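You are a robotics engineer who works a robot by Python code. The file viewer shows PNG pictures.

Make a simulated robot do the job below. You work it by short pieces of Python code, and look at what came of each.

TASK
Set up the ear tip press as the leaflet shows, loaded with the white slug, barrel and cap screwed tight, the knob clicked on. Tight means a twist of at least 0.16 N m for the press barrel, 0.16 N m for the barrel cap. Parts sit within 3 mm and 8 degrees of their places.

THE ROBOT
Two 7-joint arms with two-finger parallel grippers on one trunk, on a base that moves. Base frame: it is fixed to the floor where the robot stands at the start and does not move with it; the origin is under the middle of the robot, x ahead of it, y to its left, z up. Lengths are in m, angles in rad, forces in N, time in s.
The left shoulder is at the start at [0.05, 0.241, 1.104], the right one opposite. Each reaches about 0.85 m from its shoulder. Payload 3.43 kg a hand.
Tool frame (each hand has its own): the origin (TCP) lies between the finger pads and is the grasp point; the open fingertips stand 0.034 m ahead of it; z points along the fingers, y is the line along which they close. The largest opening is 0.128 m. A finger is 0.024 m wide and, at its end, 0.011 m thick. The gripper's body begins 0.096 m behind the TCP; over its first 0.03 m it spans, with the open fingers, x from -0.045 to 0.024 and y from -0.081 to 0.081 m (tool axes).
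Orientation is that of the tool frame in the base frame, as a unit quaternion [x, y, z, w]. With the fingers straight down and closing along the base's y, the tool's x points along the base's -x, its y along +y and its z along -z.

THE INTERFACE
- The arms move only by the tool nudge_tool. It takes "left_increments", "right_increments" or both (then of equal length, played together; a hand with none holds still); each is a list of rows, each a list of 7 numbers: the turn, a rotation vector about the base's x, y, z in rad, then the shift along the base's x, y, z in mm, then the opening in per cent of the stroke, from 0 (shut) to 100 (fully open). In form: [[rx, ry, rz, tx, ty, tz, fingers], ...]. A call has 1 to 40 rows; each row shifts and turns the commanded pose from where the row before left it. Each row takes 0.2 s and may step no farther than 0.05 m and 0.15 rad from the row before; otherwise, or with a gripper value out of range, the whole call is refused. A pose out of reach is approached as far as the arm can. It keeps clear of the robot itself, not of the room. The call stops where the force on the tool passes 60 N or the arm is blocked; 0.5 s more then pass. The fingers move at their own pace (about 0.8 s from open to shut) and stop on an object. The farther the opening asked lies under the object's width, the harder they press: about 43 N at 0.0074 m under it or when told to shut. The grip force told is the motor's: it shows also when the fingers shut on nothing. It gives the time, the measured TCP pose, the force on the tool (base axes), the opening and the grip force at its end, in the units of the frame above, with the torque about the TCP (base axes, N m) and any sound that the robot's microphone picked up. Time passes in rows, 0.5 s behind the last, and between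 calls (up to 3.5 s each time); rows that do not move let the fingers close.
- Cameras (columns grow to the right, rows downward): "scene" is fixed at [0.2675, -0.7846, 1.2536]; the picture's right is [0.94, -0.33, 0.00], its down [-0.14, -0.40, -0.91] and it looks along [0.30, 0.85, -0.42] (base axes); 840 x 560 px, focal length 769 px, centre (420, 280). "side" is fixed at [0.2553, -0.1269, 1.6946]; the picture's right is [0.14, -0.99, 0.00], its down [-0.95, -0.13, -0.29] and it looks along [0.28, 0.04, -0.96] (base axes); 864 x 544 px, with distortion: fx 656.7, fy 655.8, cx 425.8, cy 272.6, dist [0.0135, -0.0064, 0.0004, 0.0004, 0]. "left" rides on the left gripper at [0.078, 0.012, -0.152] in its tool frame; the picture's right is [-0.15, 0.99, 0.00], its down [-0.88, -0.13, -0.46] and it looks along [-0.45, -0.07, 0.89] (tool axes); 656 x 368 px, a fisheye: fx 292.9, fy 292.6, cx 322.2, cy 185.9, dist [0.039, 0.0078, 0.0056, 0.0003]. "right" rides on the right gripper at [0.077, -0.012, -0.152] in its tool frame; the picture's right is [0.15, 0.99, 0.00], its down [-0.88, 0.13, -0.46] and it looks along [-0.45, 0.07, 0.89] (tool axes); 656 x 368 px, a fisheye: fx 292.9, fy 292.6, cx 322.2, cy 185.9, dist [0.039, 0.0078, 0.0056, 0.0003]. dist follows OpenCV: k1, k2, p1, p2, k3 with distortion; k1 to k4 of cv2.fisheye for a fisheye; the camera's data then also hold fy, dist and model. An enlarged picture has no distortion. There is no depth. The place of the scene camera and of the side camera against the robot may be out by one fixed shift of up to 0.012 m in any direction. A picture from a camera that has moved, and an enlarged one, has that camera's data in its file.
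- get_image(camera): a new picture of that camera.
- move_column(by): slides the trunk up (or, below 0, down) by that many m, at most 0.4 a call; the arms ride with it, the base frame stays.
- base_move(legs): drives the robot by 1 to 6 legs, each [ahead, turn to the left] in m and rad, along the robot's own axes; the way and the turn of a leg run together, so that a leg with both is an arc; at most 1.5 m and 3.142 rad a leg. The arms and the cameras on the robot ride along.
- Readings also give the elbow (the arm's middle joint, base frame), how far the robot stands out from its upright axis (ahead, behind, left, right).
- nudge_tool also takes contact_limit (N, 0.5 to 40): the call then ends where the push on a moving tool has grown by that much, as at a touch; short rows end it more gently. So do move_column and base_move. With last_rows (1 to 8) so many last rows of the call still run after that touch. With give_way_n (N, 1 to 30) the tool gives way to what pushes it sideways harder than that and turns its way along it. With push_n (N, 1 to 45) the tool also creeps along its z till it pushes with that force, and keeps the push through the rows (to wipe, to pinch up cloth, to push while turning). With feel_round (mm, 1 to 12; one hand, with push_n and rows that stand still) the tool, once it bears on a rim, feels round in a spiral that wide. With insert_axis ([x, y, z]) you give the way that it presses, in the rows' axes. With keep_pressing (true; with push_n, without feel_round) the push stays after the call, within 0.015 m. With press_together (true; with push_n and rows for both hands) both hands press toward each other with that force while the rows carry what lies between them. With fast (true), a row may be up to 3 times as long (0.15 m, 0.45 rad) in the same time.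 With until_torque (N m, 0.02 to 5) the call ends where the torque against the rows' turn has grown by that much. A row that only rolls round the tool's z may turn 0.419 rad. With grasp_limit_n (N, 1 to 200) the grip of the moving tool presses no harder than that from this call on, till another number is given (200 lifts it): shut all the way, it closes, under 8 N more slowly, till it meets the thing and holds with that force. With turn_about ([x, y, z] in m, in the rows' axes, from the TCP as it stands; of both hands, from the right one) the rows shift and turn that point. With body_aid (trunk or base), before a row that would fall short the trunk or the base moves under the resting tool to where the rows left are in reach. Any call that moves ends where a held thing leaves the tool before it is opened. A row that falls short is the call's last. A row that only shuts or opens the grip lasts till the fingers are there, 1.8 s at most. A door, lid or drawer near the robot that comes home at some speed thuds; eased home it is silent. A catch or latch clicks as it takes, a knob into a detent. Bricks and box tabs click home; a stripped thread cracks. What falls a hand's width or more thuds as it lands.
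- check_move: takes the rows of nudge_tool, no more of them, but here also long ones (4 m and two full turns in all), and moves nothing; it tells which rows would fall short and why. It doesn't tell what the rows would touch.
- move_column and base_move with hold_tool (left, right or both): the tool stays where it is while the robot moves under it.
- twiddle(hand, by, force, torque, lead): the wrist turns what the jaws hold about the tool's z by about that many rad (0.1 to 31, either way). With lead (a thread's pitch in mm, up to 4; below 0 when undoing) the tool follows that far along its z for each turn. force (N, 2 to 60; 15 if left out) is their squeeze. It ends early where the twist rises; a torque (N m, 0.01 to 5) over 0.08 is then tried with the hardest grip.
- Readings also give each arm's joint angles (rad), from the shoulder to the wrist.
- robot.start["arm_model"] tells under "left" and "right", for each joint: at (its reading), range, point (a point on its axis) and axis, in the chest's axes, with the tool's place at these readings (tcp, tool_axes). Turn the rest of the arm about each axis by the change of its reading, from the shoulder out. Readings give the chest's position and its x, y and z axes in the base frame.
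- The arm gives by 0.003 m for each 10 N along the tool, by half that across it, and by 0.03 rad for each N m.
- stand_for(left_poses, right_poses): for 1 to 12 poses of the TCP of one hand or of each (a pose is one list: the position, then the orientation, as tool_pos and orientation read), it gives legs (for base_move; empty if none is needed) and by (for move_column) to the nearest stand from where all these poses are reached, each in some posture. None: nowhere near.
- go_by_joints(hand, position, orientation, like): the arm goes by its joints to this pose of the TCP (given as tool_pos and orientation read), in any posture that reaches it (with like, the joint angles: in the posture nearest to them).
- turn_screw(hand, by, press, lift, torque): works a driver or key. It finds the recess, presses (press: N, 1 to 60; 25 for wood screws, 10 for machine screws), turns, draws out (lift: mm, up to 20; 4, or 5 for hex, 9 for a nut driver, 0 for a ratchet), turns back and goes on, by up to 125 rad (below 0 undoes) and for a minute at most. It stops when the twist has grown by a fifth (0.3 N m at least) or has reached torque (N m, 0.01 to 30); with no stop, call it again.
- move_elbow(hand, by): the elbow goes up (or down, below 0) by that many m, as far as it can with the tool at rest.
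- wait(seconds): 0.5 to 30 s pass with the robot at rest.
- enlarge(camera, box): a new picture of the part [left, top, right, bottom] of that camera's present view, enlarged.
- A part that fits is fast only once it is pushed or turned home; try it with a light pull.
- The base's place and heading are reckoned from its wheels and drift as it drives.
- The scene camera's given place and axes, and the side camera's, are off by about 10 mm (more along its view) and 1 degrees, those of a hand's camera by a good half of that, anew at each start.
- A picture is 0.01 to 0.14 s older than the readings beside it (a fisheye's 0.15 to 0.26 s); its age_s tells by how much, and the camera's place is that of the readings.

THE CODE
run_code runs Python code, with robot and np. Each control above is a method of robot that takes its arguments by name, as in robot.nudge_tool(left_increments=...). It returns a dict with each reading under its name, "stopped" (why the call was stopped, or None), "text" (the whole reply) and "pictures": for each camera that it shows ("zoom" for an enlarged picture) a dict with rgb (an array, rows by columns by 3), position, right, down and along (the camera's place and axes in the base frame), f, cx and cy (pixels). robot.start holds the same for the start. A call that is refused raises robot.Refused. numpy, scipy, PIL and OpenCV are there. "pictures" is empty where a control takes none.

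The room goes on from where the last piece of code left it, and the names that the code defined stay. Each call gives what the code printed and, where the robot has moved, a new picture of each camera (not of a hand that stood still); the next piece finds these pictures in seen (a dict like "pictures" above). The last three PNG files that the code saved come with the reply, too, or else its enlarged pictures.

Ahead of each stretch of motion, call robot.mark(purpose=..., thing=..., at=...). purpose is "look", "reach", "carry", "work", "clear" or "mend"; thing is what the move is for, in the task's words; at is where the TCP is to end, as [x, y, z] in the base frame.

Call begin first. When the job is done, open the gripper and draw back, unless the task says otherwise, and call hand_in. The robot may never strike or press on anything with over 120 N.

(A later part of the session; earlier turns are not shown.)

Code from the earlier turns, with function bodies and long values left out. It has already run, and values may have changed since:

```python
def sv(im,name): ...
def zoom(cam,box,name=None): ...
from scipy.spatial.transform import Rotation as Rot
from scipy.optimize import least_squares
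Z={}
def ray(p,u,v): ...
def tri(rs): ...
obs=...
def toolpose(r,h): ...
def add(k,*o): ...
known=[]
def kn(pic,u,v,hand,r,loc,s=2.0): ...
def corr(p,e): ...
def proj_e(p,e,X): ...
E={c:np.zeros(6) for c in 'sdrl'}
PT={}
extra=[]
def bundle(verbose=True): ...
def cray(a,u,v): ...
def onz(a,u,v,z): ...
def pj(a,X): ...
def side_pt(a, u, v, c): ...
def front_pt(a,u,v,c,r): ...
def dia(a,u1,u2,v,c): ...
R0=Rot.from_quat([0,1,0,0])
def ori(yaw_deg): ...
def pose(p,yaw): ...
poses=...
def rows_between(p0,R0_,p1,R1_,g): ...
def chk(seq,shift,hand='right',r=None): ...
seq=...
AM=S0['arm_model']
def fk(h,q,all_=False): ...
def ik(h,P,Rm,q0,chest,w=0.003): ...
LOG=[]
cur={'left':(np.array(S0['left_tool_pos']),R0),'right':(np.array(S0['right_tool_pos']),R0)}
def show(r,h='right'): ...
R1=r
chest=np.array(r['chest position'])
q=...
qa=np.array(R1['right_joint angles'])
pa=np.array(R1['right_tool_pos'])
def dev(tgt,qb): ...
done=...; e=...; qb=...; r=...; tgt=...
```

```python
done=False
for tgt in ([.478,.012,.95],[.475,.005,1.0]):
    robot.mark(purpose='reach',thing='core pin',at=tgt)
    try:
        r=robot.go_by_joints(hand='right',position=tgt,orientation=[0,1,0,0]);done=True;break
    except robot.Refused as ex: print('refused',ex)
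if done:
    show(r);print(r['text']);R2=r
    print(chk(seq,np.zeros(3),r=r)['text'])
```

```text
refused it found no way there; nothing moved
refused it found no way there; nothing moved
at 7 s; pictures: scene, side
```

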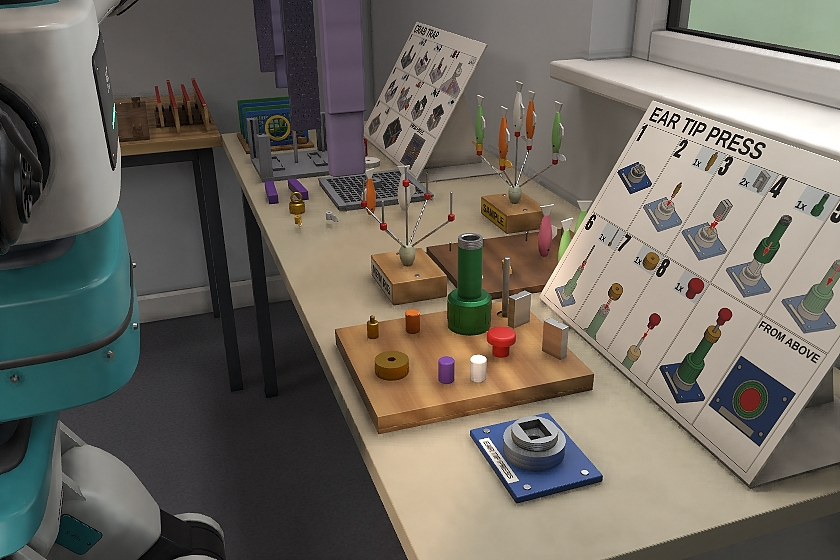

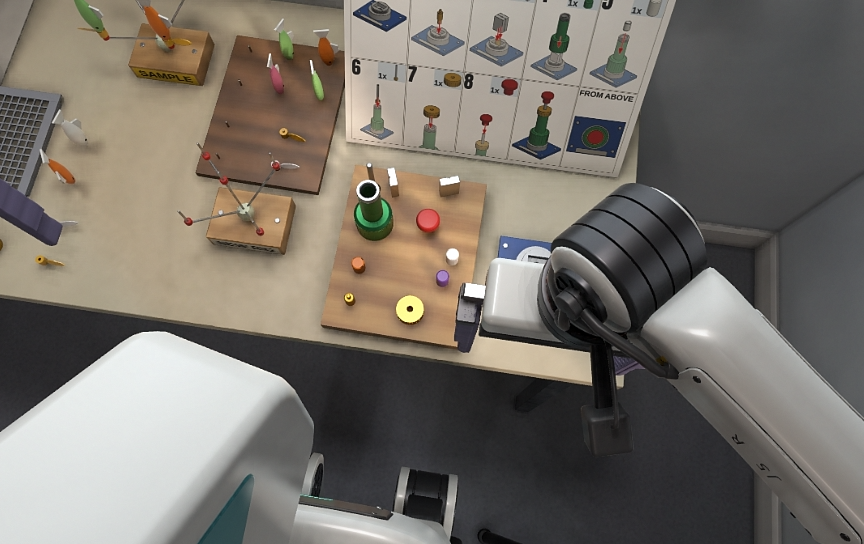

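```python
import io,contextlib
cands=[[([.40,-.30,.95],0)],[([.38,-.36,.95],0)],[([.36,-.42,.97],0)],[([.34,-.36,.90],0)],[([.34,-.30,.88],0)],[([.33,-.42,.88],0)],[([.34,-.24,.86],0)],[([.38,-.50,.92],0)],[([.33,-.25,1.0],0),([.33,-.3,.85],0)]]
for c in cands:
    t=chk(c+[([.4797,.0158,.9],0)],np.zeros(3),r=R1)
    print(c,t['text'])
print(t.keys())
```

```text
[([0.4, -0.3, 0.95], 0)] right hand would fall short: row 2 (row 2: joint 1, 2 at its end (1 is at the shoulder); short by 0.127 m and 0.0 rad; another posture of the arm reaches the last pose; with body_aid the robot looks for a place from which the rows are in reach)
[([0.38, -0.36, 0.95], 0)] right hand would fall short: row 2 (row 2: joint 1, 2 at its end (1 is at the shoulder); short by 0.129 m and 0.0 rad; another posture of the arm reaches the last pose; with body_aid the robot looks for a place from which the rows are in reach)
[([0.36, -0.42, 0.97], 0)] right hand would fall short: row 2 (row 2: joint 1, 2 at its end (1 is at the shoulder); short by 0.128 m and 0.0 rad; another posture of the arm reaches the last pose; with body_aid the robot looks for a place from which the rows are in reach)
[([0.34, -0.36, 0.9], 0)] every row is in reach
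[([0.34, -0.3, 0.88], 0)] right hand would fall short: row 1, 2 (row 1: joint 4 at its end (1 is at the shoulder); short by 0.032 m and 0.0 rad; another posture of the arm reaches the last pose; with body_aid the robot looks for a place from which the rows are in reach)
[([0.33, -0.42, 0.88], 0)] every row is in reach
[([0.34, -0.24, 0.86], 0)] right hand would fall short: row 1, 2 (row 1: joint 4 at its end (1 is at the shoulder); short by 0.057 m and 0.0 rad; another posture of the arm reaches the last pose; with body_aid the robot looks for a place from which the rows are in reach)
[([0.38, -0.5, 0.92], 0)] every row is in reach
[([0.33, -0.25, 1.0], 0), ([0.33, -0.3, 0.85], 0)] right hand would fall short: row 2, 3 (row 2: joint 4 at its end (1 is at the shoulder); short by 0.129 m and 0.0 rad; another posture of the arm reaches the last pose; with body_aid the robot looks for a place from which the rows are in reach)
dict_keys(['stopped', 'text', 'right hand would fall short', 'pictures'])
at 7 s; pictures: scene, side
```

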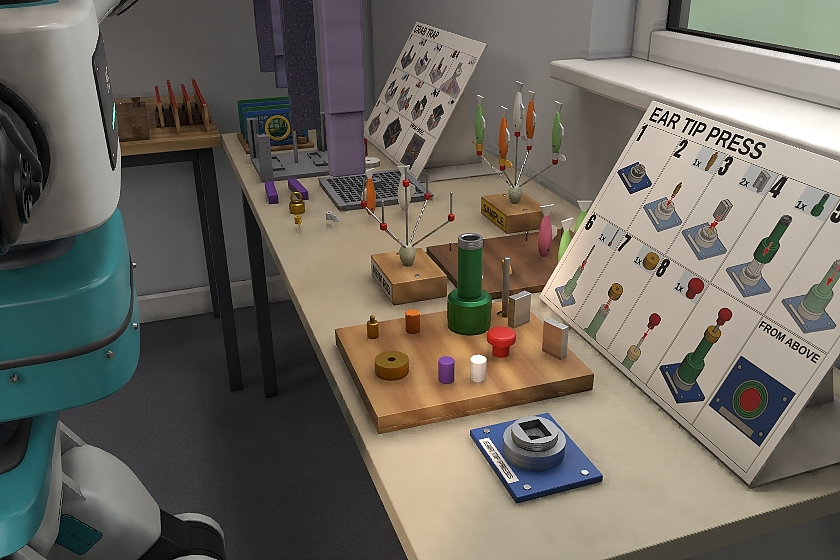

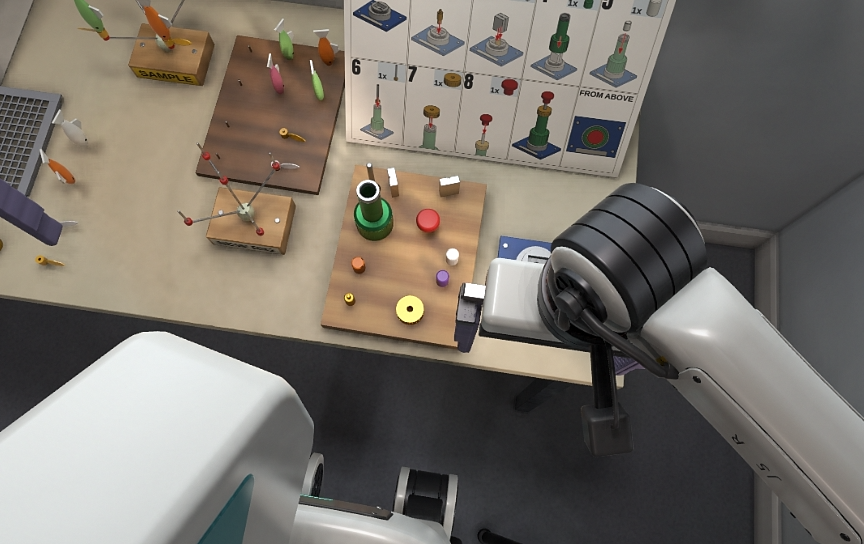

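```python
from scipy.spatial.transform import Slerp
G={'right':100.0}
cur['right']=(np.array(R1['right_tool_pos']),Rot.from_quat(R1['right_orientation']))
def pct(w): return float(np.clip(w/0.128*100,0,100))
def polyline(pts,rad):
    pts=[np.array(p,float) for p in pts];out=[pts[0]]
    for i in range(1,len(pts)-1):
        a,b,c=pts[i-1],pts[i],pts[i+1];ri=rad[i-1] if hasattr(rad,'__len__') else rad
        la,lc=np.linalg.norm(a-b),np.linalg.norm(c-b)
        pa=b+(a-b)/la*min(ri,la*(0.9 if i==1 else 0.5));pc=b+(c-b)/lc*min(ri,lc*(0.9 if i==len(pts)-2 else 0.5))
        for t in np.linspace(0,1,12): out.append((1-t)**2*pa+2*t*(1-t)*b+t*t*pc)
    out.append(pts[-1]);return np.array(out)
def plan(pts,Rend=None,g=None,rad=0.04,step=0.036,rwin=(0,1),gwin=(0,1),nmin=2,h='right',yawdelta=None,rstep=0.13):
    p0,Ra=cur[h];L=polyline([p0]+list(pts),rad)
    s=np.r_[0,np.cumsum(np.linalg.norm(np.diff(L,axis=0),axis=1))];tot=s[-1]
    rv=np.zeros(3) if Rend is None else (Rend*Ra.inv()).as_rotvec()
    g0=G[h];g=g0 if g is None else g
    for n in range(nmin,80):
        t=np.linspace(0,1,n+1);k=min(0.3,3.0/n)
        v=np.minimum(np.minimum((t[:-1]+t[1:])/2/k,(1-(t[:-1]+t[1:])/2)/k),1);u=np.r_[0,np.cumsum(v)];u/=u[-1]
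        P=np.stack([np.interp(u*tot,s,L[:,i]) for i in range(3)],1) if tot>1e-9 else np.tile(p0,(n+1,1))
        ur=np.clip((u-rwin[0])/(rwin[1]-rwin[0]),0,1);ug=np.clip((u-gwin[0])/(gwin[1]-gwin[0]),0,1)
        if np.linalg.norm(np.diff(P,axis=0),axis=1).max()<=step and np.diff(ur).max()*np.linalg.norm(rv)<=rstep: break
    rows=[[float(x) for x in list(rv*(ur[i+1]-ur[i]))+list((P[i+1]-P[i])*1000)+[g0+(g-g0)*ug[i+1]]] for i in range(n)]
    return rows
def run(rows,h='right',quiet=False,**kw):
    r=robot.nudge_tool(**{h+'_increments':rows},**kw)
    p,R=cur[h]
    for w in rows: p=p+np.array(w[3:6])/1000;R=Rot.from_rotvec(w[:3])*R
    special=any(k in kw for k in('push_n','give_way_n','turn_about'))
    if r['stopped'] is not None or special: p,R=np.array(r[h+'_tool_pos']),Rot.from_quat(r[h+'_orientation'])
    cur[h]=(p,R);G[h]=rows[-1][6];LOG.append(r)
    if not quiet: show(r,h);print('   cmd',p,'err mm',((np.array(r[h+'_tool_pos'])-p)*1000).round(1))
    return r
def ok(rows,h='right'): 
    t=robot.check_move(**{h+'_increments':rows})['text'];return t
best=None
for via in ([.33,-.40,.88],[.33,-.43,.88],[.34,-.46,.88]):
    rows=plan([via,[.478,.012,.905]],ori(0),pct(.04),rad=0.07,gwin=(0.5,1))
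    t=ok(rows);print(via,len(rows),t)
    if t.startswith('every'): best=rows;break
if best:
    robot.mark(purpose='reach',thing='core pin',at=[.478,.012,.905])
    r=run(best);R2=r;print(r['right_joint angles'],r['right_elbow'],r['chest position'])
    print(chk(seq,np.zeros(3),r=r)['text'])
```

```text
[0.33, -0.4, 0.88] 23 right hand would fall short: row 18, 19, 20, 21, 22, 23 (row 18: joint 1, 2 at its end (1 is at the shoulder); short by 0.005 m and 0.0 rad; another posture of the arm reaches the last pose; with body_aid the robot looks for a place from which the rows are in reach)
[0.33, -0.43, 0.88] 24 right hand would fall short: row 20, 21, 22, 23, 24 (row 20: joint 1, 2 at its end (1 is at the shoulder); short by 0.038 m and 0.0 rad; another posture of the arm reaches the last pose; with body_aid the robot looks for a place from which the rows are in reach)
[0.34, -0.46, 0.88] 25 right hand would fall short: row 21, 22, 23, 24, 25 (row 21: joint 1, 2 at its end (1 is at the shoulder); short by 0.037 m and 0.0 rad; another posture of the arm reaches the last pose; with body_aid the robot looks for a place from which the rows are in reach)
at 7 s; pictures: scene, side
```

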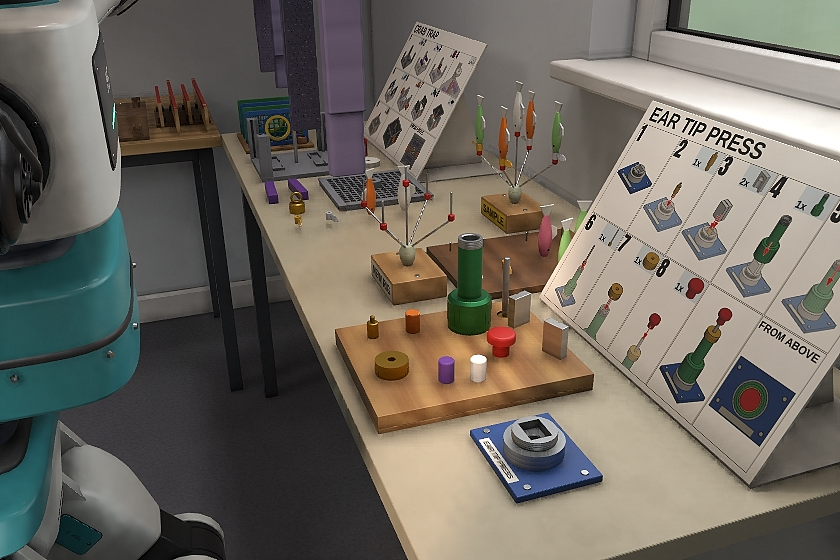

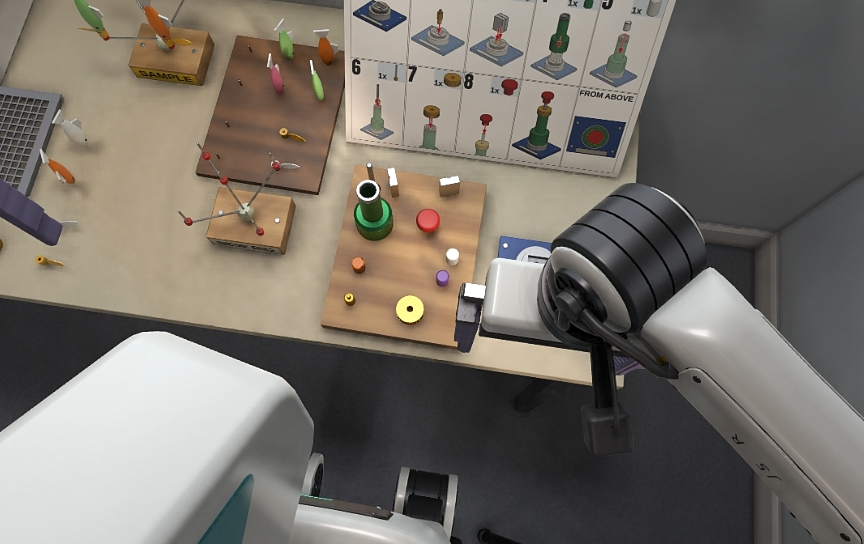

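```python
res={}
for x in (.30,.33,.36):
    for z in (.84,.87):
        line=[]
        for y in (-.38,-.42,-.46,-.50):
            rows=plan([[x,y,z],[.478,.012,.905]],ori(0),pct(.04),rad=0.04,gwin=(0.5,1))
            t=ok(rows);res[(x,y,z)]=t;line.append('OK' if t.startswith('every') else t[29:75])
        print(x,z,line)
```

```text
0.3 0.84 ['row 8, 9, 10, 11, 19, 20, 21, 22, 23, 24 (row ', 'row 14, 22, 23, 24, 25, 26 (row 14: joint 4 at', 'row 22, 23, 24, 25, 26, 27 (row 22: joint 1, 2', 'row 24, 25, 26, 27, 28, 29 (row 24: joint 1, 2']
0.3 0.87 ['row 8, 9, 10, 18, 19, 20, 21, 22, 23 (row 8: j', 'row 13, 21, 22, 23, 24, 25 (row 13: joint 4 at', 'row 22, 23, 24, 25, 26, 27 (row 22: joint 1, 2', 'row 24, 25, 26, 27, 28, 29 (row 24: joint 1, 2']
0.33 0.84 ['row 19, 20, 21, 22, 23, 24 (row 19: joint 1, 2', 'row 20, 21, 22, 23, 24, 25 (row 20: joint 1, 2', 'row 22, 23, 24, 25, 26, 27 (row 22: joint 1, 2', 'row 24, 25, 26, 27, 28, 29 (row 24: joint 1, 2']
0.33 0.87 ['row 18, 19, 20, 21, 22, 23 (row 18: joint 1, 2', 'row 20, 21, 22, 23, 24, 25 (row 20: joint 1, 2', 'row 22, 23, 24, 25, 26 (row 22: joint 1, 2 at ', 'row 24, 25, 26, 27, 28 (row 24: joint 1, 2 at ']
0.36 0.84 ['OK', 'row 20, 21, 22, 23, 24, 25 (row 20: joint 1, 2', 'row 22, 23, 24, 25, 26, 27 (row 22: joint 1, 2', 'row 24, 25, 26, 27, 28, 29 (row 24: joint 1, 2']
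0.36 0.87 ['row 18, 19, 20, 21, 22, 23 (row 18: joint 1, 2', 'row 20, 21, 22, 23, 24 (row 20: joint 1, 2 at ', 'row 21, 22, 23, 24, 25, 26 (row 21: joint 1, 2', 'row 23, 24, 25, 26, 27, 28 (row 23: joint 1, 2']
at 7 s; pictures: scene, side
```

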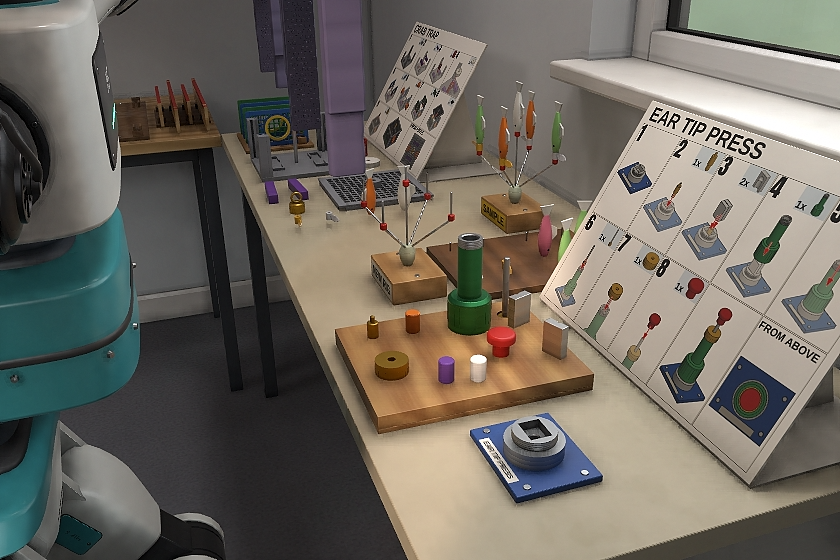

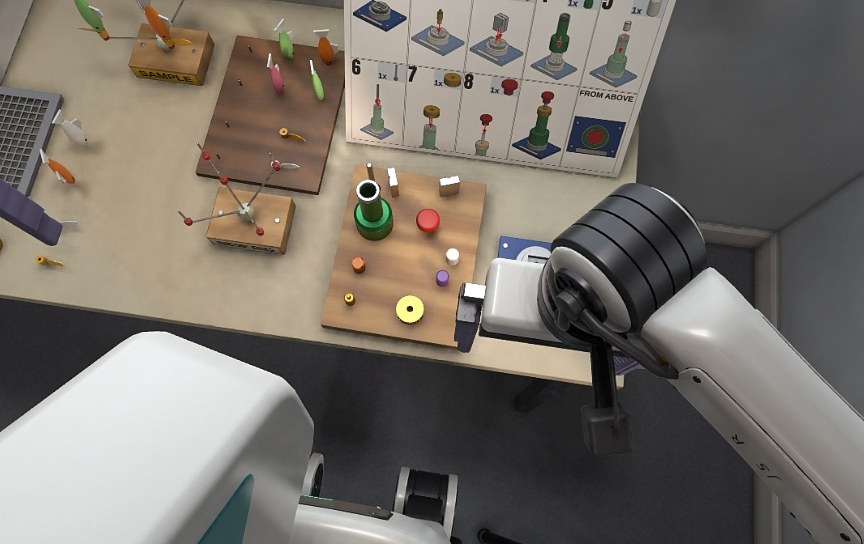

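```python
lim=np.array(AM['right']['range'])
def family(P,Rm,q0):
    out=[]
    for q1 in np.arange(-0.6,2.3,0.2):
        def f(x):
            q=np.r_[q1,x];p,T=fk('right',q);return np.r_[(p+chest-P)*10,Rot.from_matrix(T@Rm.T).as_rotvec()]
        x0=np.array([1.2,-q1,2.1,-1.5,1.5,-2.0])
        s=least_squares(f,x0,bounds=(lim[1:,0],lim[1:,1]))
        if np.linalg.norm(s.fun)<1e-3: out.append(np.r_[q1,s.x])
    return out
def tilt(qb): return round(max(np.degrees(np.arccos(-fk('right',qa+(qb-qa)*t)[1][2,2])) for t in np.linspace(0.02,.98,15)),1)
for P in ([.42,-.33,.93],[.40,-.30,.98],[.45,-.24,.95]):
    print(P)
    for q in family(np.array(P),ori(0).as_matrix(),None): print('  ',q.round(2),dev(np.array(P),q),tilt(q),(fk('right',q,True)[2][3]+chest).round(3))
```

```text
[0.42, -0.33, 0.93]
code23:12: RuntimeWarning: invalid value encountered in arccos
  def tilt(qb): return round(max(np.degrees(np.arccos(-fk('right',qa+(qb-qa)*t)[1][2,2])) for t in np.linspace(0.02,.98,15)),1)
   [-0.6   1.85  0.73  2.22 -1.32  1.52 -2.33] (np.float64(0.019), np.float64(0.93)) nan [ 0.2   -0.535  1.176]
   [-0.4   1.95  0.48  2.22 -1.26  1.41 -2.36] (np.float64(0.024), np.float64(0.93)) nan [ 0.196 -0.526  1.209]
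   [-0.2   2.29  0.12  2.22 -1.04  1.07 -2.52] (np.float64(0.025), np.float64(0.93)) 1.0 [ 0.192 -0.473  1.3  ]
   [ 1.    1.28 -0.69  2.22 -1.5   1.92 -2.26] (np.float64(0.112), np.float64(0.93)) 5.6 [ 0.226 -0.534  1.061]
   [ 1.2   1.33 -0.93  2.22 -1.47  1.85 -2.27] (np.float64(0.116), np.float64(0.93)) 7.4 [ 0.22  -0.538  1.082]
   [ 1.4   1.36 -1.15  2.22 -1.44  1.8  -2.27] (np.float64(0.12), np.float64(0.93)) 9.5 [ 0.216 -0.54   1.097]
   [ 1.6   1.37 -1.37  2.22 -1.43  1.75 -2.28] (np.float64(0.124), np.float64(0.93)) 11.8 [ 0.213 -0.541  1.109]
   [ 1.8   1.37 -1.59  2.22 -1.41  1.71 -2.29] (np.float64(0.127), np.float64(0.93)) 14.4 [ 0.211 -0.541  1.121]
   [ 2.    1.37 -1.8   2.22 -1.39  1.67 -2.29] (np.float64(0.13), np.float64(0.93)) 17.1 [ 0.208 -0.541  1.133]
   [ 2.2   1.35 -2.02  2.22 -1.37  1.63 -2.3 ] (np.float64(0.131), np.float64(0.93)) 20.1 [ 0.206 -0.54   1.146]
[0.4, -0.3, 0.98]
   [-0.6   1.9   0.93  2.26 -1.17  1.63 -2.21] (np.float64(0.007), np.float64(0.98)) 1.4 [ 0.207 -0.529  1.191]
   [-0.4   1.97  0.7   2.26 -1.13  1.54 -2.25] (np.float64(0.012), np.float64(0.98)) nan [ 0.197 -0.522  1.218]
   [-0.2   2.11  0.43  2.26 -1.04  1.38 -2.33] (np.float64(0.015), np.float64(0.98)) nan [ 0.183 -0.503  1.262]
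   [ 1.4   1.24 -0.94  2.26 -1.3   1.97 -2.09] (np.float64(0.111), np.float64(0.98)) 11.4 [ 0.248 -0.529  1.095]
   [ 1.6   1.28 -1.16  2.26 -1.28  1.9  -2.11] (np.float64(0.114), np.float64(0.98)) 13.7 [ 0.239 -0.533  1.114]
   [ 1.8   1.3  -1.38  2.26 -1.25  1.84 -2.13] (np.float64(0.116), np.float64(0.98)) 16.2 [ 0.232 -0.534  1.13 ]
   [ 2.    1.3  -1.6   2.26 -1.23  1.79 -2.15] (np.float64(0.119), np.float64(0.98)) 18.9 [ 0.225 -0.534  1.145]
   [ 2.2   1.29 -1.82  2.26 -1.21  1.73 -2.17] (np.float64(0.12), np.float64(0.98)) 21.8 [ 0.219 -0.534  1.16 ]
[0.45, -0.24, 0.95]
   [-0.6   2.31  0.71  2.14 -1.07  1.24 -2.2 ] (np.float64(0.014), np.float64(0.95)) nan [ 0.268 -0.462  1.274]
   [-0.4   2.55  0.41  2.14 -0.84  1.   -2.39] (np.float64(0.015), np.float64(0.95)) nan [ 0.251 -0.407  1.337]
   [ 1.4   0.98 -1.07  2.14 -1.46  1.92 -1.99] (np.float64(0.148), np.float64(0.95)) 16.5 [ 0.318 -0.489  1.081]
   [ 1.6   1.02 -1.31  2.14 -1.4   1.8  -2.01] (np.float64(0.146), np.float64(0.95)) 19.5 [ 0.31  -0.496  1.113]
   [ 1.8   1.04 -1.54  2.14 -1.35  1.7  -2.03] (np.float64(0.144), np.float64(0.95)) 22.9 [ 0.302 -0.498  1.143]
   [ 2.    1.03 -1.77  2.14 -1.3   1.6  -2.05] (np.float64(0.141), np.float64(0.95)) 26.8 [ 0.294 -0.497  1.173]
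   [ 2.2   1.   -2.01  2.14 -1.24  1.49 -2.09] (np.float64(0.136), np.float64(0.95)) 31.3 [ 0.286 -0.491  1.204]
at 7 s; pictures: none, as the robot has not moved
```

```python
done=False
for tgt,like in (([.45,-.24,.95],[1.5,1.0,-1.2,2.14,-1.43,1.86,-2.0]),([.43,-.29,.94],[1.3,1.2,-1.0,2.2,-1.46,1.88,-2.15]),([.42,-.33,.93],[1.2,1.33,-0.93,2.22,-1.47,1.85,-2.27])):
    robot.mark(purpose='reach',thing='core pin',at=tgt)
    try:
        r=robot.go_by_joints(hand='right',position=tgt,orientation=[0,1,0,0],like=like);done=True;break
    except robot.Refused as ex: print('refused',tgt,ex)
if done:
    cur['right']=(np.array(tgt),R0)
    show(r);print(r['text']);R2=r
    print(chk(seq,np.zeros(3),r=r)['text'])
```

```text
t 10.9 stop: None | pos [ 0.4494 -0.2417  0.9491] rot deg [-0.   -0.11  0.11] F [-1.1, -0.1, 0.3] M [-0.03, -0.01, 0.01] w 0.1281 g 0.1 q7 -2.002
   > stops so far: 1
time_s: 10.9
left_tool_pos: [0.4426, 0.3604, 1.08]
left_orientation: [0.0, 1.0, 0.0, 0.0]
left_force: [0.3, -0.2, -0.1]
left_moment: [0.02, -0.01, 0.0]
left_gripper_width: 0.1281
left_grip_force: 0.1
left_joint angles: [2.22, 1.223, -1.63, 1.869, -1.171, 2.021, -2.407]
left_elbow: [0.2338, 0.5233, 1.179]
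right_tool_pos: [0.4494, -0.2417, 0.9491]
right_orientation: [-0.001, 1.0, 0.0, 0.001]
right_force: [-1.1, -0.1, 0.3]
right_moment: [-0.03, -0.01, 0.01]
right_gripper_width: 0.1281
right_grip_force: 0.1
right_joint angles: [1.536, 1.018, -1.234, 2.143, -1.419, 1.836, -2.002]
right_elbow: [0.3116, -0.4991, 1.1053]
trunk travel left (down, up): [-0.275, 0.127]
robot x, y, heading: [0.0834, -0.0018, 0.003]
stands out: [0.412, 0.28, 0.588, 0.561]
chest position: [0.0833, 0.0, 1.1039]
chest axes: [[1.0, 0.0003, 0.0], [-0.0003, 1.0, 0.0], [0.0, 0.0, 1.0]]
stops so far: 1
every row is in reach
at 11 s; pictures: scene, right, side
```

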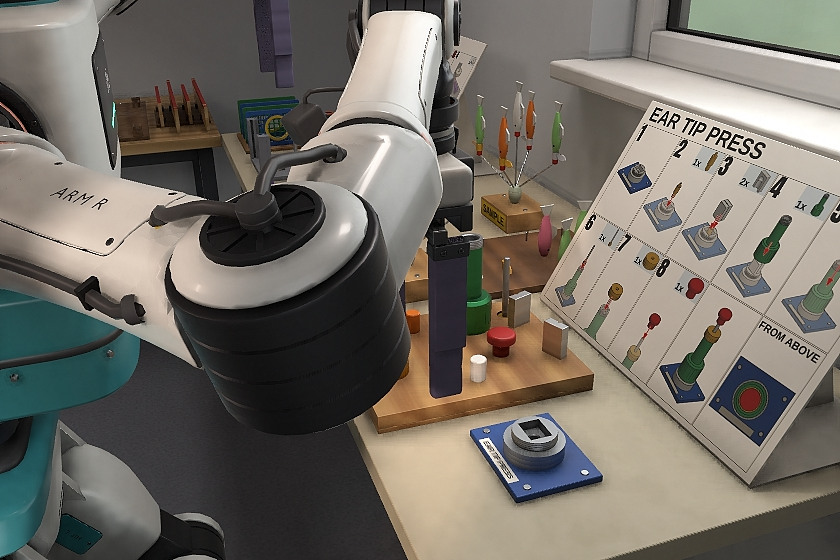

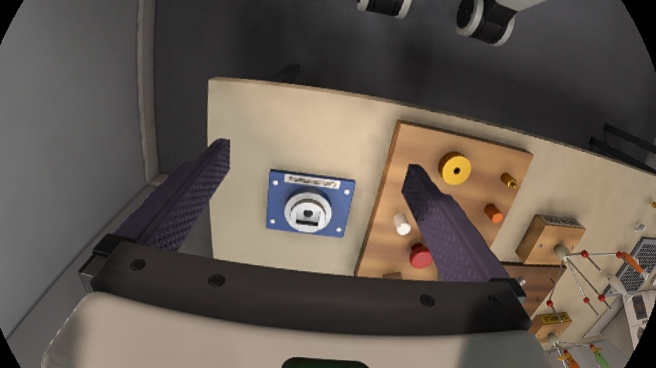

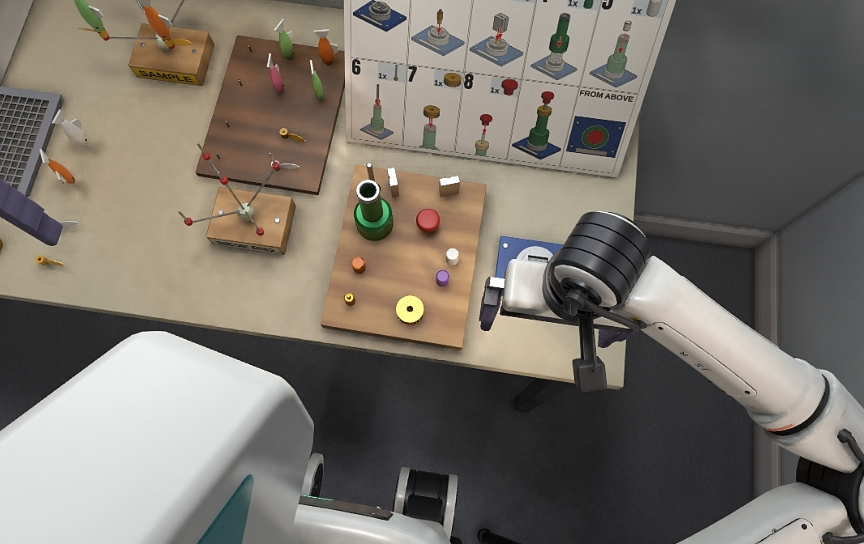

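```python
Z['r2A']=zoom('right',[260,155,360,255],'a.png'); Z['r2B']=zoom('right',[380,140,530,280],'b.png'); Z['s2F']=zoom('scene',[390,330,530,423],'c.png')
```

```text
at 11 s; pictures: a.png, b.png, c.png
```

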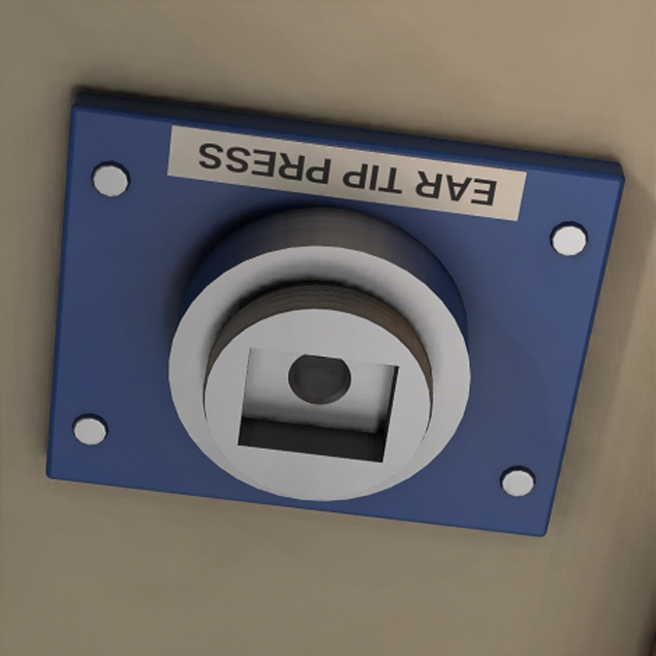

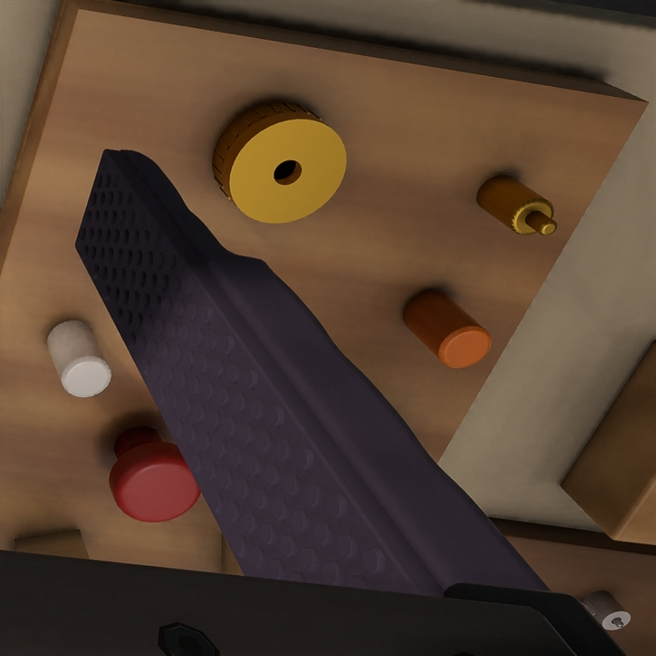

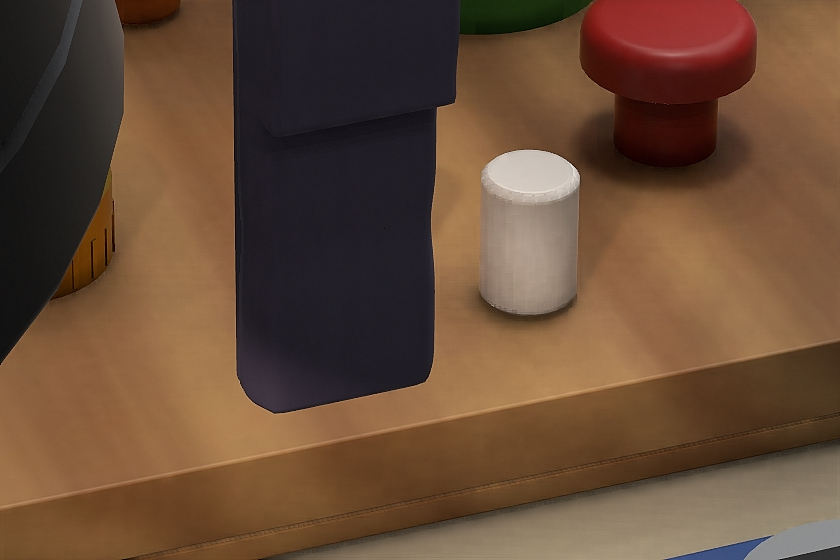

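```python
add('sc_nl',('r1A',393,283),('r2A',569,240.5)); add('sc_nr',('r1A',111,246),('r2A',110,180)); add('sc_fr',('r1A',99.5,407.5),('r2A',89.5,430.5)); add('sc_fl',('r1A',369,440.5),('r2A',518,482.5))
add('pk_nl',('r1A',285,357),('r2A',399,366)); add('pk_fl',('r1A',279,418),('r2A',383,462.5)); add('pk_fr',('r1A',189,407),('r2A',237.5,445)); add('pk_nr',('r1A',194,346),('r2A',248,348))
add('cap',('r1B',297,106),('r2B',288,172)); add('pintop',('r1B',534,157),('r2B',548,229)); add('purple',('r1B',167,227)); add('white',('r1B',125,303),('r2B',87,376),('r1A',617,427)); add('orange',('r2B',466,347))
add('knobtop',('r1B',203,416),('r2B',155,490)); add('rodtop',('r1B',426,623))
add('m2a',('r1B',156,533));add('m2b',('r1B',89,544));add('m2c',('r1B',93,564));add('m2d',('r1B',159,554))
add('m1a',('r1B',334,531));add('m1b',('r1B',309,535));add('m1c',('r1B',314,587));add('m1d',('r1B',339,583))
# regroup the known points
GR={}
for k in Z:
    if k[0] in 'rl': GR[k]=k[1] if k[1].isdigit() else '0'
known2=[(a,u,v,tp,loc,s,'0') for a,u,v,tp,loc,s in known]
def kn(pic,u,v,r,loc,g,s=3.0,hand='right'): known2.append((pic,u,v,toolpose(r,hand),np.array(loc),s,g))
kn('s1F',305,306,R1,(.012,.064,.034),'1');kn('s1F',426,297,R1,(-.012,.064,.034),'1');kn('s1F',541,496,R1,(0,-.074,.034),'1',4)
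kn('s2F',352,397,R2,(0,-.074,.034),'2',4)
GO={}
def gapply(g,X,inv=False,R=None):
    c=np.array([.45,-.1,1.0]);Q=Rot.from_rotvec(g[3:]).as_matrix()
    return (X-c-g[:3])@Q+c if inv else Q@(X-c)+c+g[:3]
def pj(a,X,e=None,go=None):
    e=e or E;go=go or GO;X=np.asarray(X,float)
    if a in GR and GR[a] in go: X=gapply(go[GR[a]],X,True)
    return proj_e(Z[a],e[a[0]],X)
def cray(a,u,v):
    p=Z[a];o,R=corr(p,E[a[0]]);d=R@np.array([(u-p['cx'])/p['f'],(v-p['cy'])/p['f'],1.]);d/=np.linalg.norm(d)
    if a in GR and GR[a] in GO: g=GO[GR[a]];o2=gapply(g,o);d=gapply(g,o+d)-o2;o=o2
    return o,d
FW=np.zeros(3)
def bundle(verbose=True,showp=None):
    names=[k for k in obs if len(obs[k])>=2]
    gs=sorted(set(GR.values())|set(k[6] for k in known2));ng=len(gs);o=27+6*ng
    x0=np.concatenate([E[c] for c in 'sdrl']+[FW]+[GO.get(g,np.zeros(6)) for g in gs]+[PT[k] if k in PT else tri([cray(a,u,v) for a,u,v in obs[k]])[0] for k in names])
    bypic={}
    for i,k in enumerate(names):
        for a,u,v in obs[k]: bypic.setdefault(a,[]).append((i,u,v))
    bypic={a:np.array(v) for a,v in bypic.items()}
    def res(x,lab=None):
        e={c:x[6*i:6*i+6] for i,c in enumerate('sdrl')};fw=x[24:27]
        go={g:x[27+6*i:33+6*i] for i,g in enumerate(gs)}
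        PP=x[o:].reshape(-1,3);P=dict(zip(names,PP));out=[fw/np.array([.001,.001,.0007])]
        for c in 'sdrl':
            st,sr=(0.010,0.017) if c in 'sd' else (0.005,0.008)
            out+=[e[c][:3]/st,e[c][3:]/sr]
        for g in gs: out.append(go[g]/(np.array([.004,.003,.0005,.001,.001,.005]) if g=='0' else np.array([.0004]*3+[.0007]*3)))
        for a,v in bypic.items():
            d=pj(a,PP[v[:,0].astype(int)],e,go)-v[:,1:];out.append(d.ravel()/1.2)
            if lab is not None: lab+=[(names[int(i)],a,dd) for i,dd in zip(v[:,0],d)]
        for a,u,v,(t,R),loc,s,g in known2:
            l=loc+np.array([np.sign(loc[0])*fw[0],np.sign(loc[1])*fw[1]*(abs(abs(loc[1])-.074)<1e-6),fw[2]])
            d=pj(a,gapply(go[g],t+R@l),e,go)-[u,v]; out.append(d/s)
            if lab is not None: lab.append((str(loc),a,d))
        for grp in (['orange','purple','white'],['pk_nl','pk_fl','pk_fr','pk_nr'],['sc_nl','sc_nr','sc_fr','sc_fl'],['m1a','m1b','m1c','m1d','m2a','m2b','m2c','m2d']):
            z=np.array([P[k][2] for k in grp]); out.append((z-z.mean())/0.0001)
        for f in extra: out.append(np.array(f(P)))
        return np.concatenate(out)
    s=least_squares(res,x0,loss='soft_l1',x_scale=0.001,max_nfev=40)
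    for i,c in enumerate('sdrl'): E[c]=s.x[6*i:6*i+6]
    FW[:]=s.x[24:27]
    for i,g in enumerate(gs): GO[g]=s.x[27+6*i:33+6*i]
    for i,k in enumerate(names): PT[k]=s.x[o+3*i:o+3+3*i]
    sd=np.sqrt(np.diag(np.linalg.inv(s.jac.T@s.jac)))
    if verbose:
        lab=[];res(s.x,lab);print('cost',s.cost,'fw',FW)
        for c in 'sdrl': print(c,E[c])
        for g in gs: print('grp',g,GO[g])
        for i,k in enumerate(names):
            if showp is None or k in showp: print(k,PT[k],'sd mm',np.round(sd[o+3*i:o+3+3*i]*1000,1))
        for k,a,d in lab:
            if np.abs(d).max()>2.5: print('res',k,a,d.round(1))
bundle()
```

```text
cost 55.10667360753308 fw [-0.0004  0.0003  0.    ]
s [ 0.0016  0.0065  0.0037  0.0034 -0.0115  0.0084]
d [ 0.0002 -0.0042  0.0096  0.0118 -0.0038 -0.0088]
r [ 0.0036 -0.0014 -0.007  -0.0017 -0.0012  0.0044]
l [-0.0062 -0.0025 -0.0017 -0.0044 -0.0049  0.0015]
grp 0 [-0.0012  0.0003 -0.0002  0.002   0.0001 -0.0009]
grp 1 [ 0.0002 -0.0011  0.0006 -0.0006 -0.0002 -0.0013]
grp 2 [-0.0002  0.0009 -0.0002  0.0001  0.0002  0.0012]
barreltop [0.6004 0.0017 0.9081] sd mm [0.9 1.3 1.3]
rodtop [0.6549 0.0132 0.8687] sd mm [1.1 1.3 1.4]
knobtop [ 0.6089 -0.0759  0.8162] sd mm [1.  1.3 1.5]
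pintop [0.48   0.0154 0.8182] sd mm [0.8 1.3 1.3]
orange [0.53   0.0116 0.8159] sd mm [0.9 1.3 1.3]
purple [ 0.5284 -0.1083  0.8159] sd mm [0.8 1.2 1.3]
white [ 0.562  -0.1174  0.816 ] sd mm [0.9 1.2 1.3]
cap [ 0.4775 -0.0701  0.8061] sd mm [0.7 1.2 1.3]
pk_nl [ 0.5591 -0.2237  0.802 ] sd mm [0.9 1.3 1.3]
pk_fl [ 0.5819 -0.2236  0.802 ] sd mm [0.9 1.3 1.3]
pk_fr [ 0.5818 -0.2525  0.802 ] sd mm [0.9 1.3 1.3]
pk_nr [ 0.5591 -0.2526  0.802 ] sd mm [0.9 1.3 1.3]
sc_nl [ 0.5404 -0.1919  0.777 ] sd mm [0.8 1.3 1.4]
sc_nr [ 0.5404 -0.2842  0.777 ] sd mm [0.9 1.3 1.4]
sc_fr [ 0.6005 -0.2841  0.777 ] sd mm [1.  1.4 1.4]
m1a [ 0.646  -0.0157  0.8301] sd mm [1.1 1.3 1.4]
m1b [ 0.649  -0.0258  0.8302] sd mm [1.1 1.3 1.4]
m1c [ 0.6753 -0.0168  0.8301] sd mm [1.1 1.4 1.4]
m1d [ 0.6719 -0.0069  0.8301] sd mm [1.1 1.4 1.4]
m2a [ 0.6568 -0.0869  0.8301] sd mm [1.  1.3 1.4]
m2b [ 0.6663 -0.1129  0.8302] sd mm [1.1 1.3 1.4]
m2c [ 0.6763 -0.1095  0.8301] sd mm [1.1 1.3 1.4]
m2d [ 0.6668 -0.0834  0.8301] sd mm [1.1 1.3 1.4]
sc_fl [ 0.6004 -0.1919  0.777 ] sd mm [1.  1.3 1.4]
res knobtop sA [0.1 4.8]
res m1d sA [-2.7 -0.7]
res knobtop r1B [0.9 2.5]
res knobtop r2B [ 3.5 -0.9]
res [-0.012  0.064  0.034] lF2 [-0.3  4.4]
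res [ 0.012 -0.064  0.034] lA [ 0.7 -3.6]
res [-0.012 -0.064  0.034] lA [ 1.8 -4. ]
res [0.012 0.064 0.034] sF [ 0.2 -6.4]
res [ 0.    -0.074  0.034] sF [-4.7 -7.3]
res [0.012 0.064 0.034] s1F [3.4 2.3]
res [ 0.    -0.074  0.034] s1F [2.5 2.9]
res [ 0.    -0.074  0.034] s2F [-10.4   1.8]
at 11 s; pictures: none, as the robot has not moved
```

```python
robot.mark(purpose='reach',thing='core pin',at=[.480,.0155,.835])
rows=plan([[.479,.012,.905],[.480,.0155,.862]],ori(0),pct(.032),rad=0.05,gwin=(0,0.8));print(len(rows),ok(rows))
r=run(rows);R3=r
Z['r3A']=zoom('right',[270,130,380,240],'a.png');Z['s3']=zoom('scene',[320,270,460,363],'b.png');Z['r3B']=zoom('right',[130,150,330,300],'c.png')
```

```text
12 every row is in reach
t 13.7 stop: None | pos [0.4814 0.0149 0.863 ] rot deg [-0.    0.11 -0.11] F [-0.9, -0.6, 0.3] M [0.02, 0.0, 0.02] w 0.0321 g 0.1 q7 -1.644
   > right joints allow a turn about the tool's z of: [4.712, -1.222]
   > stops so far: 1
   cmd [0.48   0.0155 0.862 ] err mm [ 1.4 -0.6  1. ]
at 14 s; pictures: scene, right, side, a.png, b.png, c.png
```

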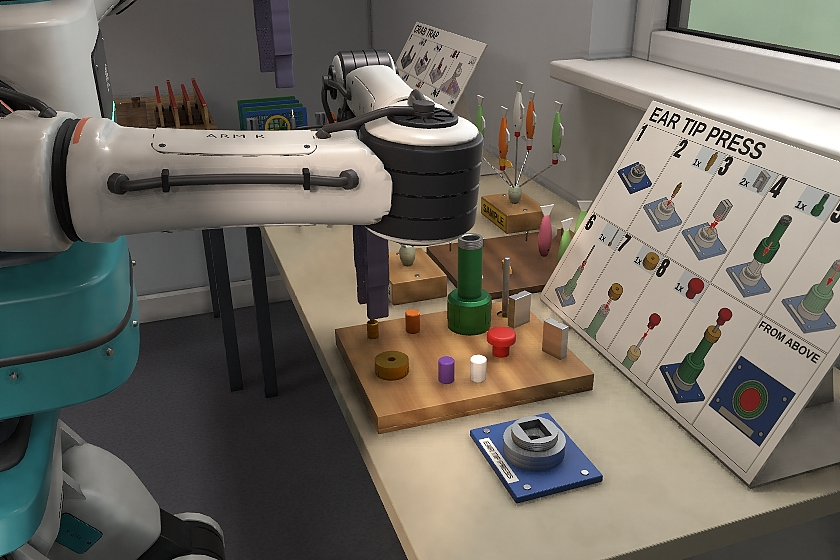

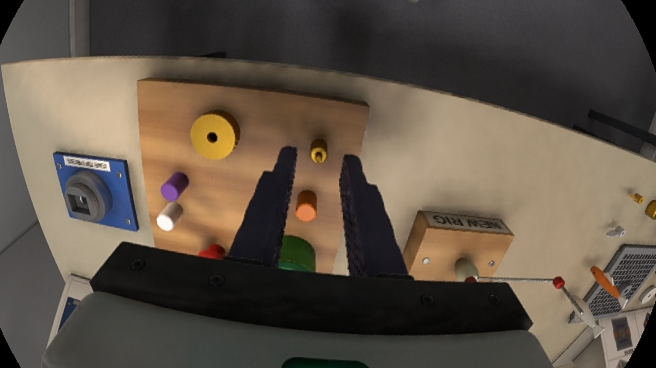

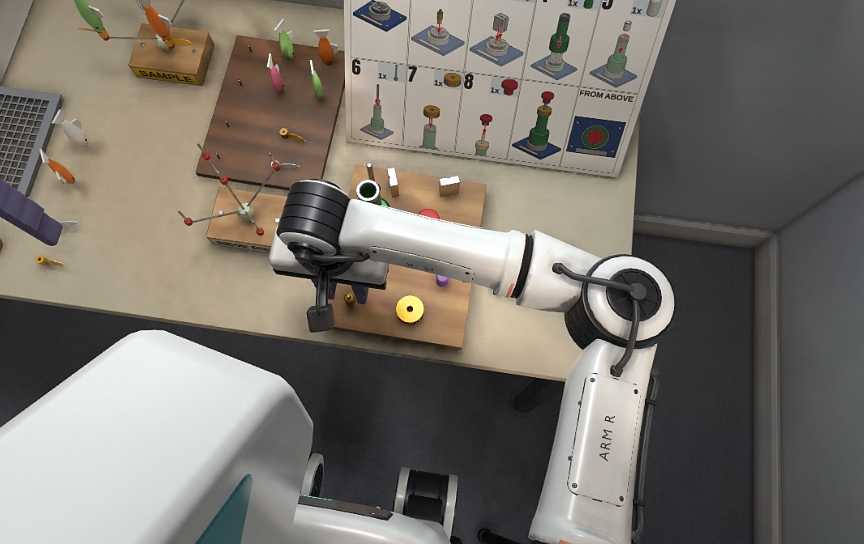

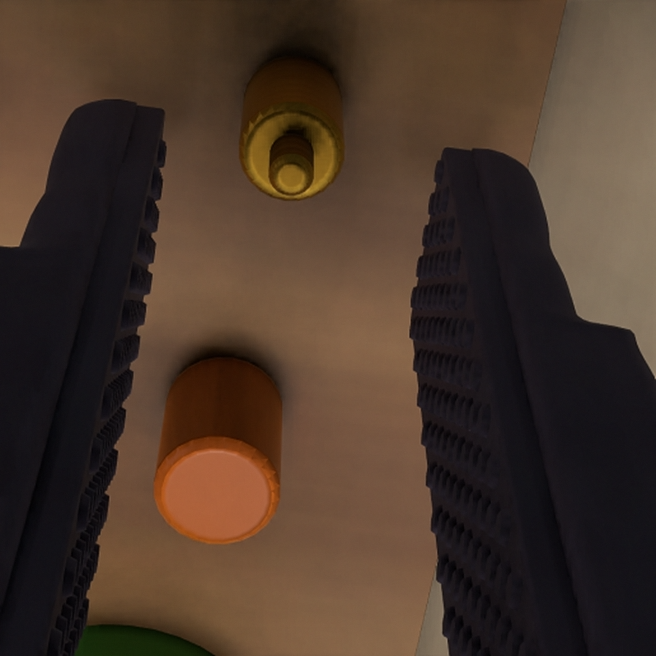

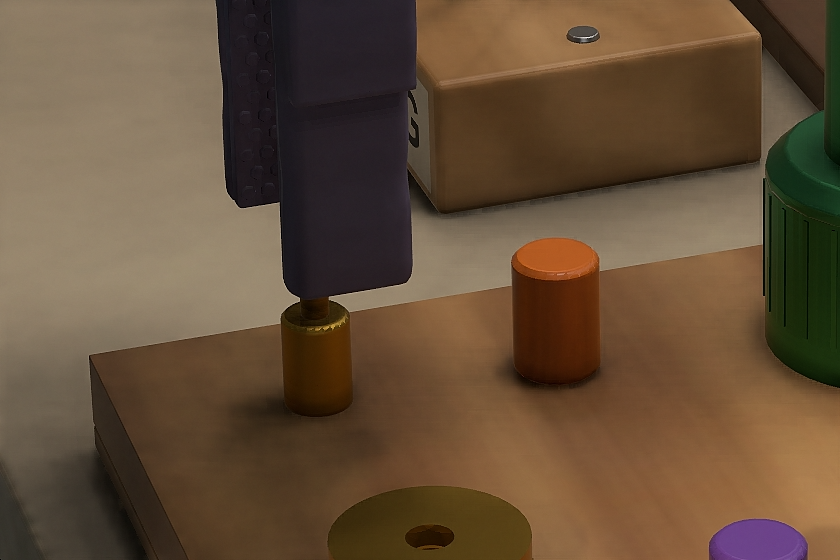

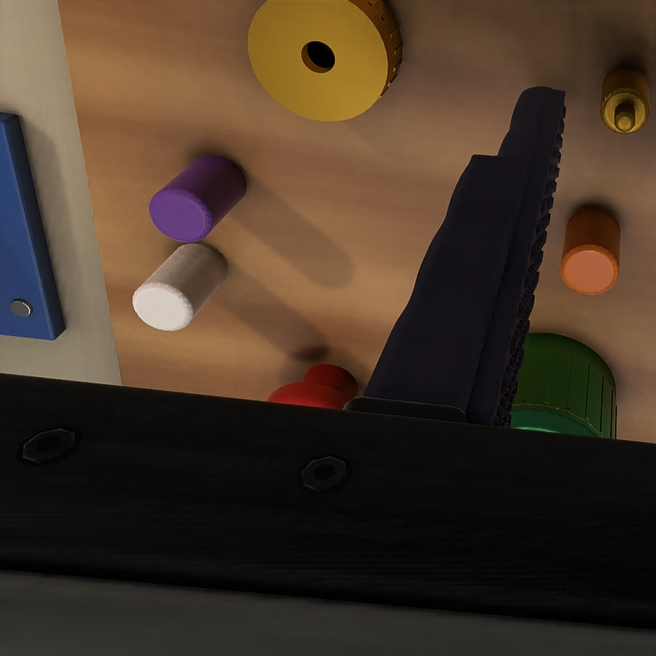

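```python
Z['r3C']=zoom('right',[40,140,150,250],'a.png')
for k in ('r3A','r3B','r3C'): GR[k]='3'
add('pintop',('r3A',291,178));add('orange',('r3A',216,493));add('cap',('r3B',318,56));add('purple',('r3B',179,216));add('white',('r3B',163,306));add('sc_fl',('r3B',20,308))
kn('r3A',164,109,R3,(.012,-.0165,.034),'3');kn('r3A',444,148,R3,(.012,.0165,.034),'3')
kn('s3',238,208,R3,(.012,.016,.034),'3');kn('s3',354,290,R3,(0,-.026,.034),'3',4)
obs['knobtop']=[o for o in obs['knobtop'] if o[0]!='sA']+[('sA',388,423)]
bundle()
```

```text
cost 62.92163615279807 fw [-0.0002  0.0002  0.    ]
s [ 0.0019  0.0064  0.0042  0.0035 -0.0121  0.008 ]
d [ 0.0005 -0.0043  0.0097  0.0116 -0.0042 -0.0096]
r [ 0.0032 -0.0008 -0.0071 -0.0007 -0.0005  0.003 ]
l [-0.0062 -0.0025 -0.0018 -0.004  -0.005   0.0006]
grp 0 [-0.0012  0.0002 -0.0002  0.0023  0.0001 -0.0007]
grp 1 [ 0.0002 -0.0009  0.0006 -0.0005 -0.0002 -0.0018]
grp 2 [-0.0003  0.0011 -0.0003  0.0001  0.0003  0.0009]
grp 3 [ 0.0001 -0.      0.0001 -0.0001 -0.0002  0.0001]
barreltop [0.6001 0.0017 0.9083] sd mm [0.6 0.6 1.1]
rodtop [0.6546 0.0132 0.8689] sd mm [0.7 0.7 1.1]
knobtop [ 0.6087 -0.0758  0.8163] sd mm [0.7 0.7 1.2]
pintop [0.4798 0.0153 0.8185] sd mm [0.5 0.5 1. ]
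orange [0.5297 0.0116 0.8161] sd mm [0.5 0.5 1. ]
purple [ 0.5282 -0.1084  0.8161] sd mm [0.6 0.6 1. ]
white [ 0.5618 -0.1173  0.816 ] sd mm [0.6 0.6 1. ]
cap [ 0.4773 -0.0703  0.8065] sd mm [0.5 0.5 1. ]
pk_nl [ 0.559  -0.2237  0.8023] sd mm [0.7 0.7 1. ]
pk_fl [ 0.5817 -0.2235  0.8023] sd mm [0.7 0.7 1. ]
pk_fr [ 0.5817 -0.2524  0.8023] sd mm [0.7 0.7 1. ]
pk_nr [ 0.559  -0.2525  0.8023] sd mm [0.7 0.7 1. ]
sc_nl [ 0.5402 -0.1919  0.7774] sd mm [0.7 0.6 1.1]
sc_nr [ 0.5403 -0.2841  0.7774] sd mm [0.8 0.7 1.1]
sc_fr [ 0.6004 -0.284   0.7774] sd mm [0.8 0.8 1.1]
m1a [ 0.6456 -0.0156  0.8304] sd mm [0.7 0.7 1.1]
m1b [ 0.6486 -0.0257  0.8304] sd mm [0.7 0.7 1.1]
m1c [ 0.6749 -0.0167  0.8304] sd mm [0.8 0.7 1.1]
m1d [ 0.6715 -0.0069  0.8304] sd mm [0.8 0.7 1.1]
m2a [ 0.6565 -0.0868  0.8304] sd mm [0.7 0.7 1.1]
m2b [ 0.666  -0.1128  0.8304] sd mm [0.7 0.7 1.1]
m2c [ 0.676  -0.1093  0.8304] sd mm [0.8 0.7 1.1]
m2d [ 0.6665 -0.0833  0.8304] sd mm [0.7 0.7 1.1]
sc_fl [ 0.6002 -0.1918  0.7774] sd mm [0.7 0.7 1.1]
res m1d sA [-2.8 -0.6]
res knobtop r2B [ 3.3 -1. ]
res [ 0.012 -0.064  0.034] rF1 [ 2.4 -4.9]
res [-0.012 -0.064  0.034] rF1 [ 2.9 -3.8]
res [0.012 0.064 0.034] rF2 [ 2.5 -4.5]
res [-0.012  0.064  0.034] lF2 [-0.5  7.1]
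res [ 0.012 -0.064  0.034] lA [ 0.7 -4.8]
res [-0.012 -0.064  0.034] lA [ 2.3 -2.9]
res [0.012 0.064 0.034] sF [ 0.3 -2.5]
res [0.012 0.064 0.034] sF [-1.  -6.1]
res [ 0.    -0.074  0.034] sF [-5.  -6.7]
res [ 0.    -0.074  0.034] s1F [1.3 3.1]
res [ 0.    -0.074  0.034] s2F [-12.9   2.8]
res [ 0.012  -0.0165  0.034 ] r3A [-3.2  3.2]
res [0.012  0.0165 0.034 ] r3A [-8.3  2.6]
res [0.012 0.016 0.034] s3 [ 4.3 -2.1]
res [ 0.    -0.026  0.034] s3 [ 2.6 -3.3]
at 14 s; pictures: a.png
```

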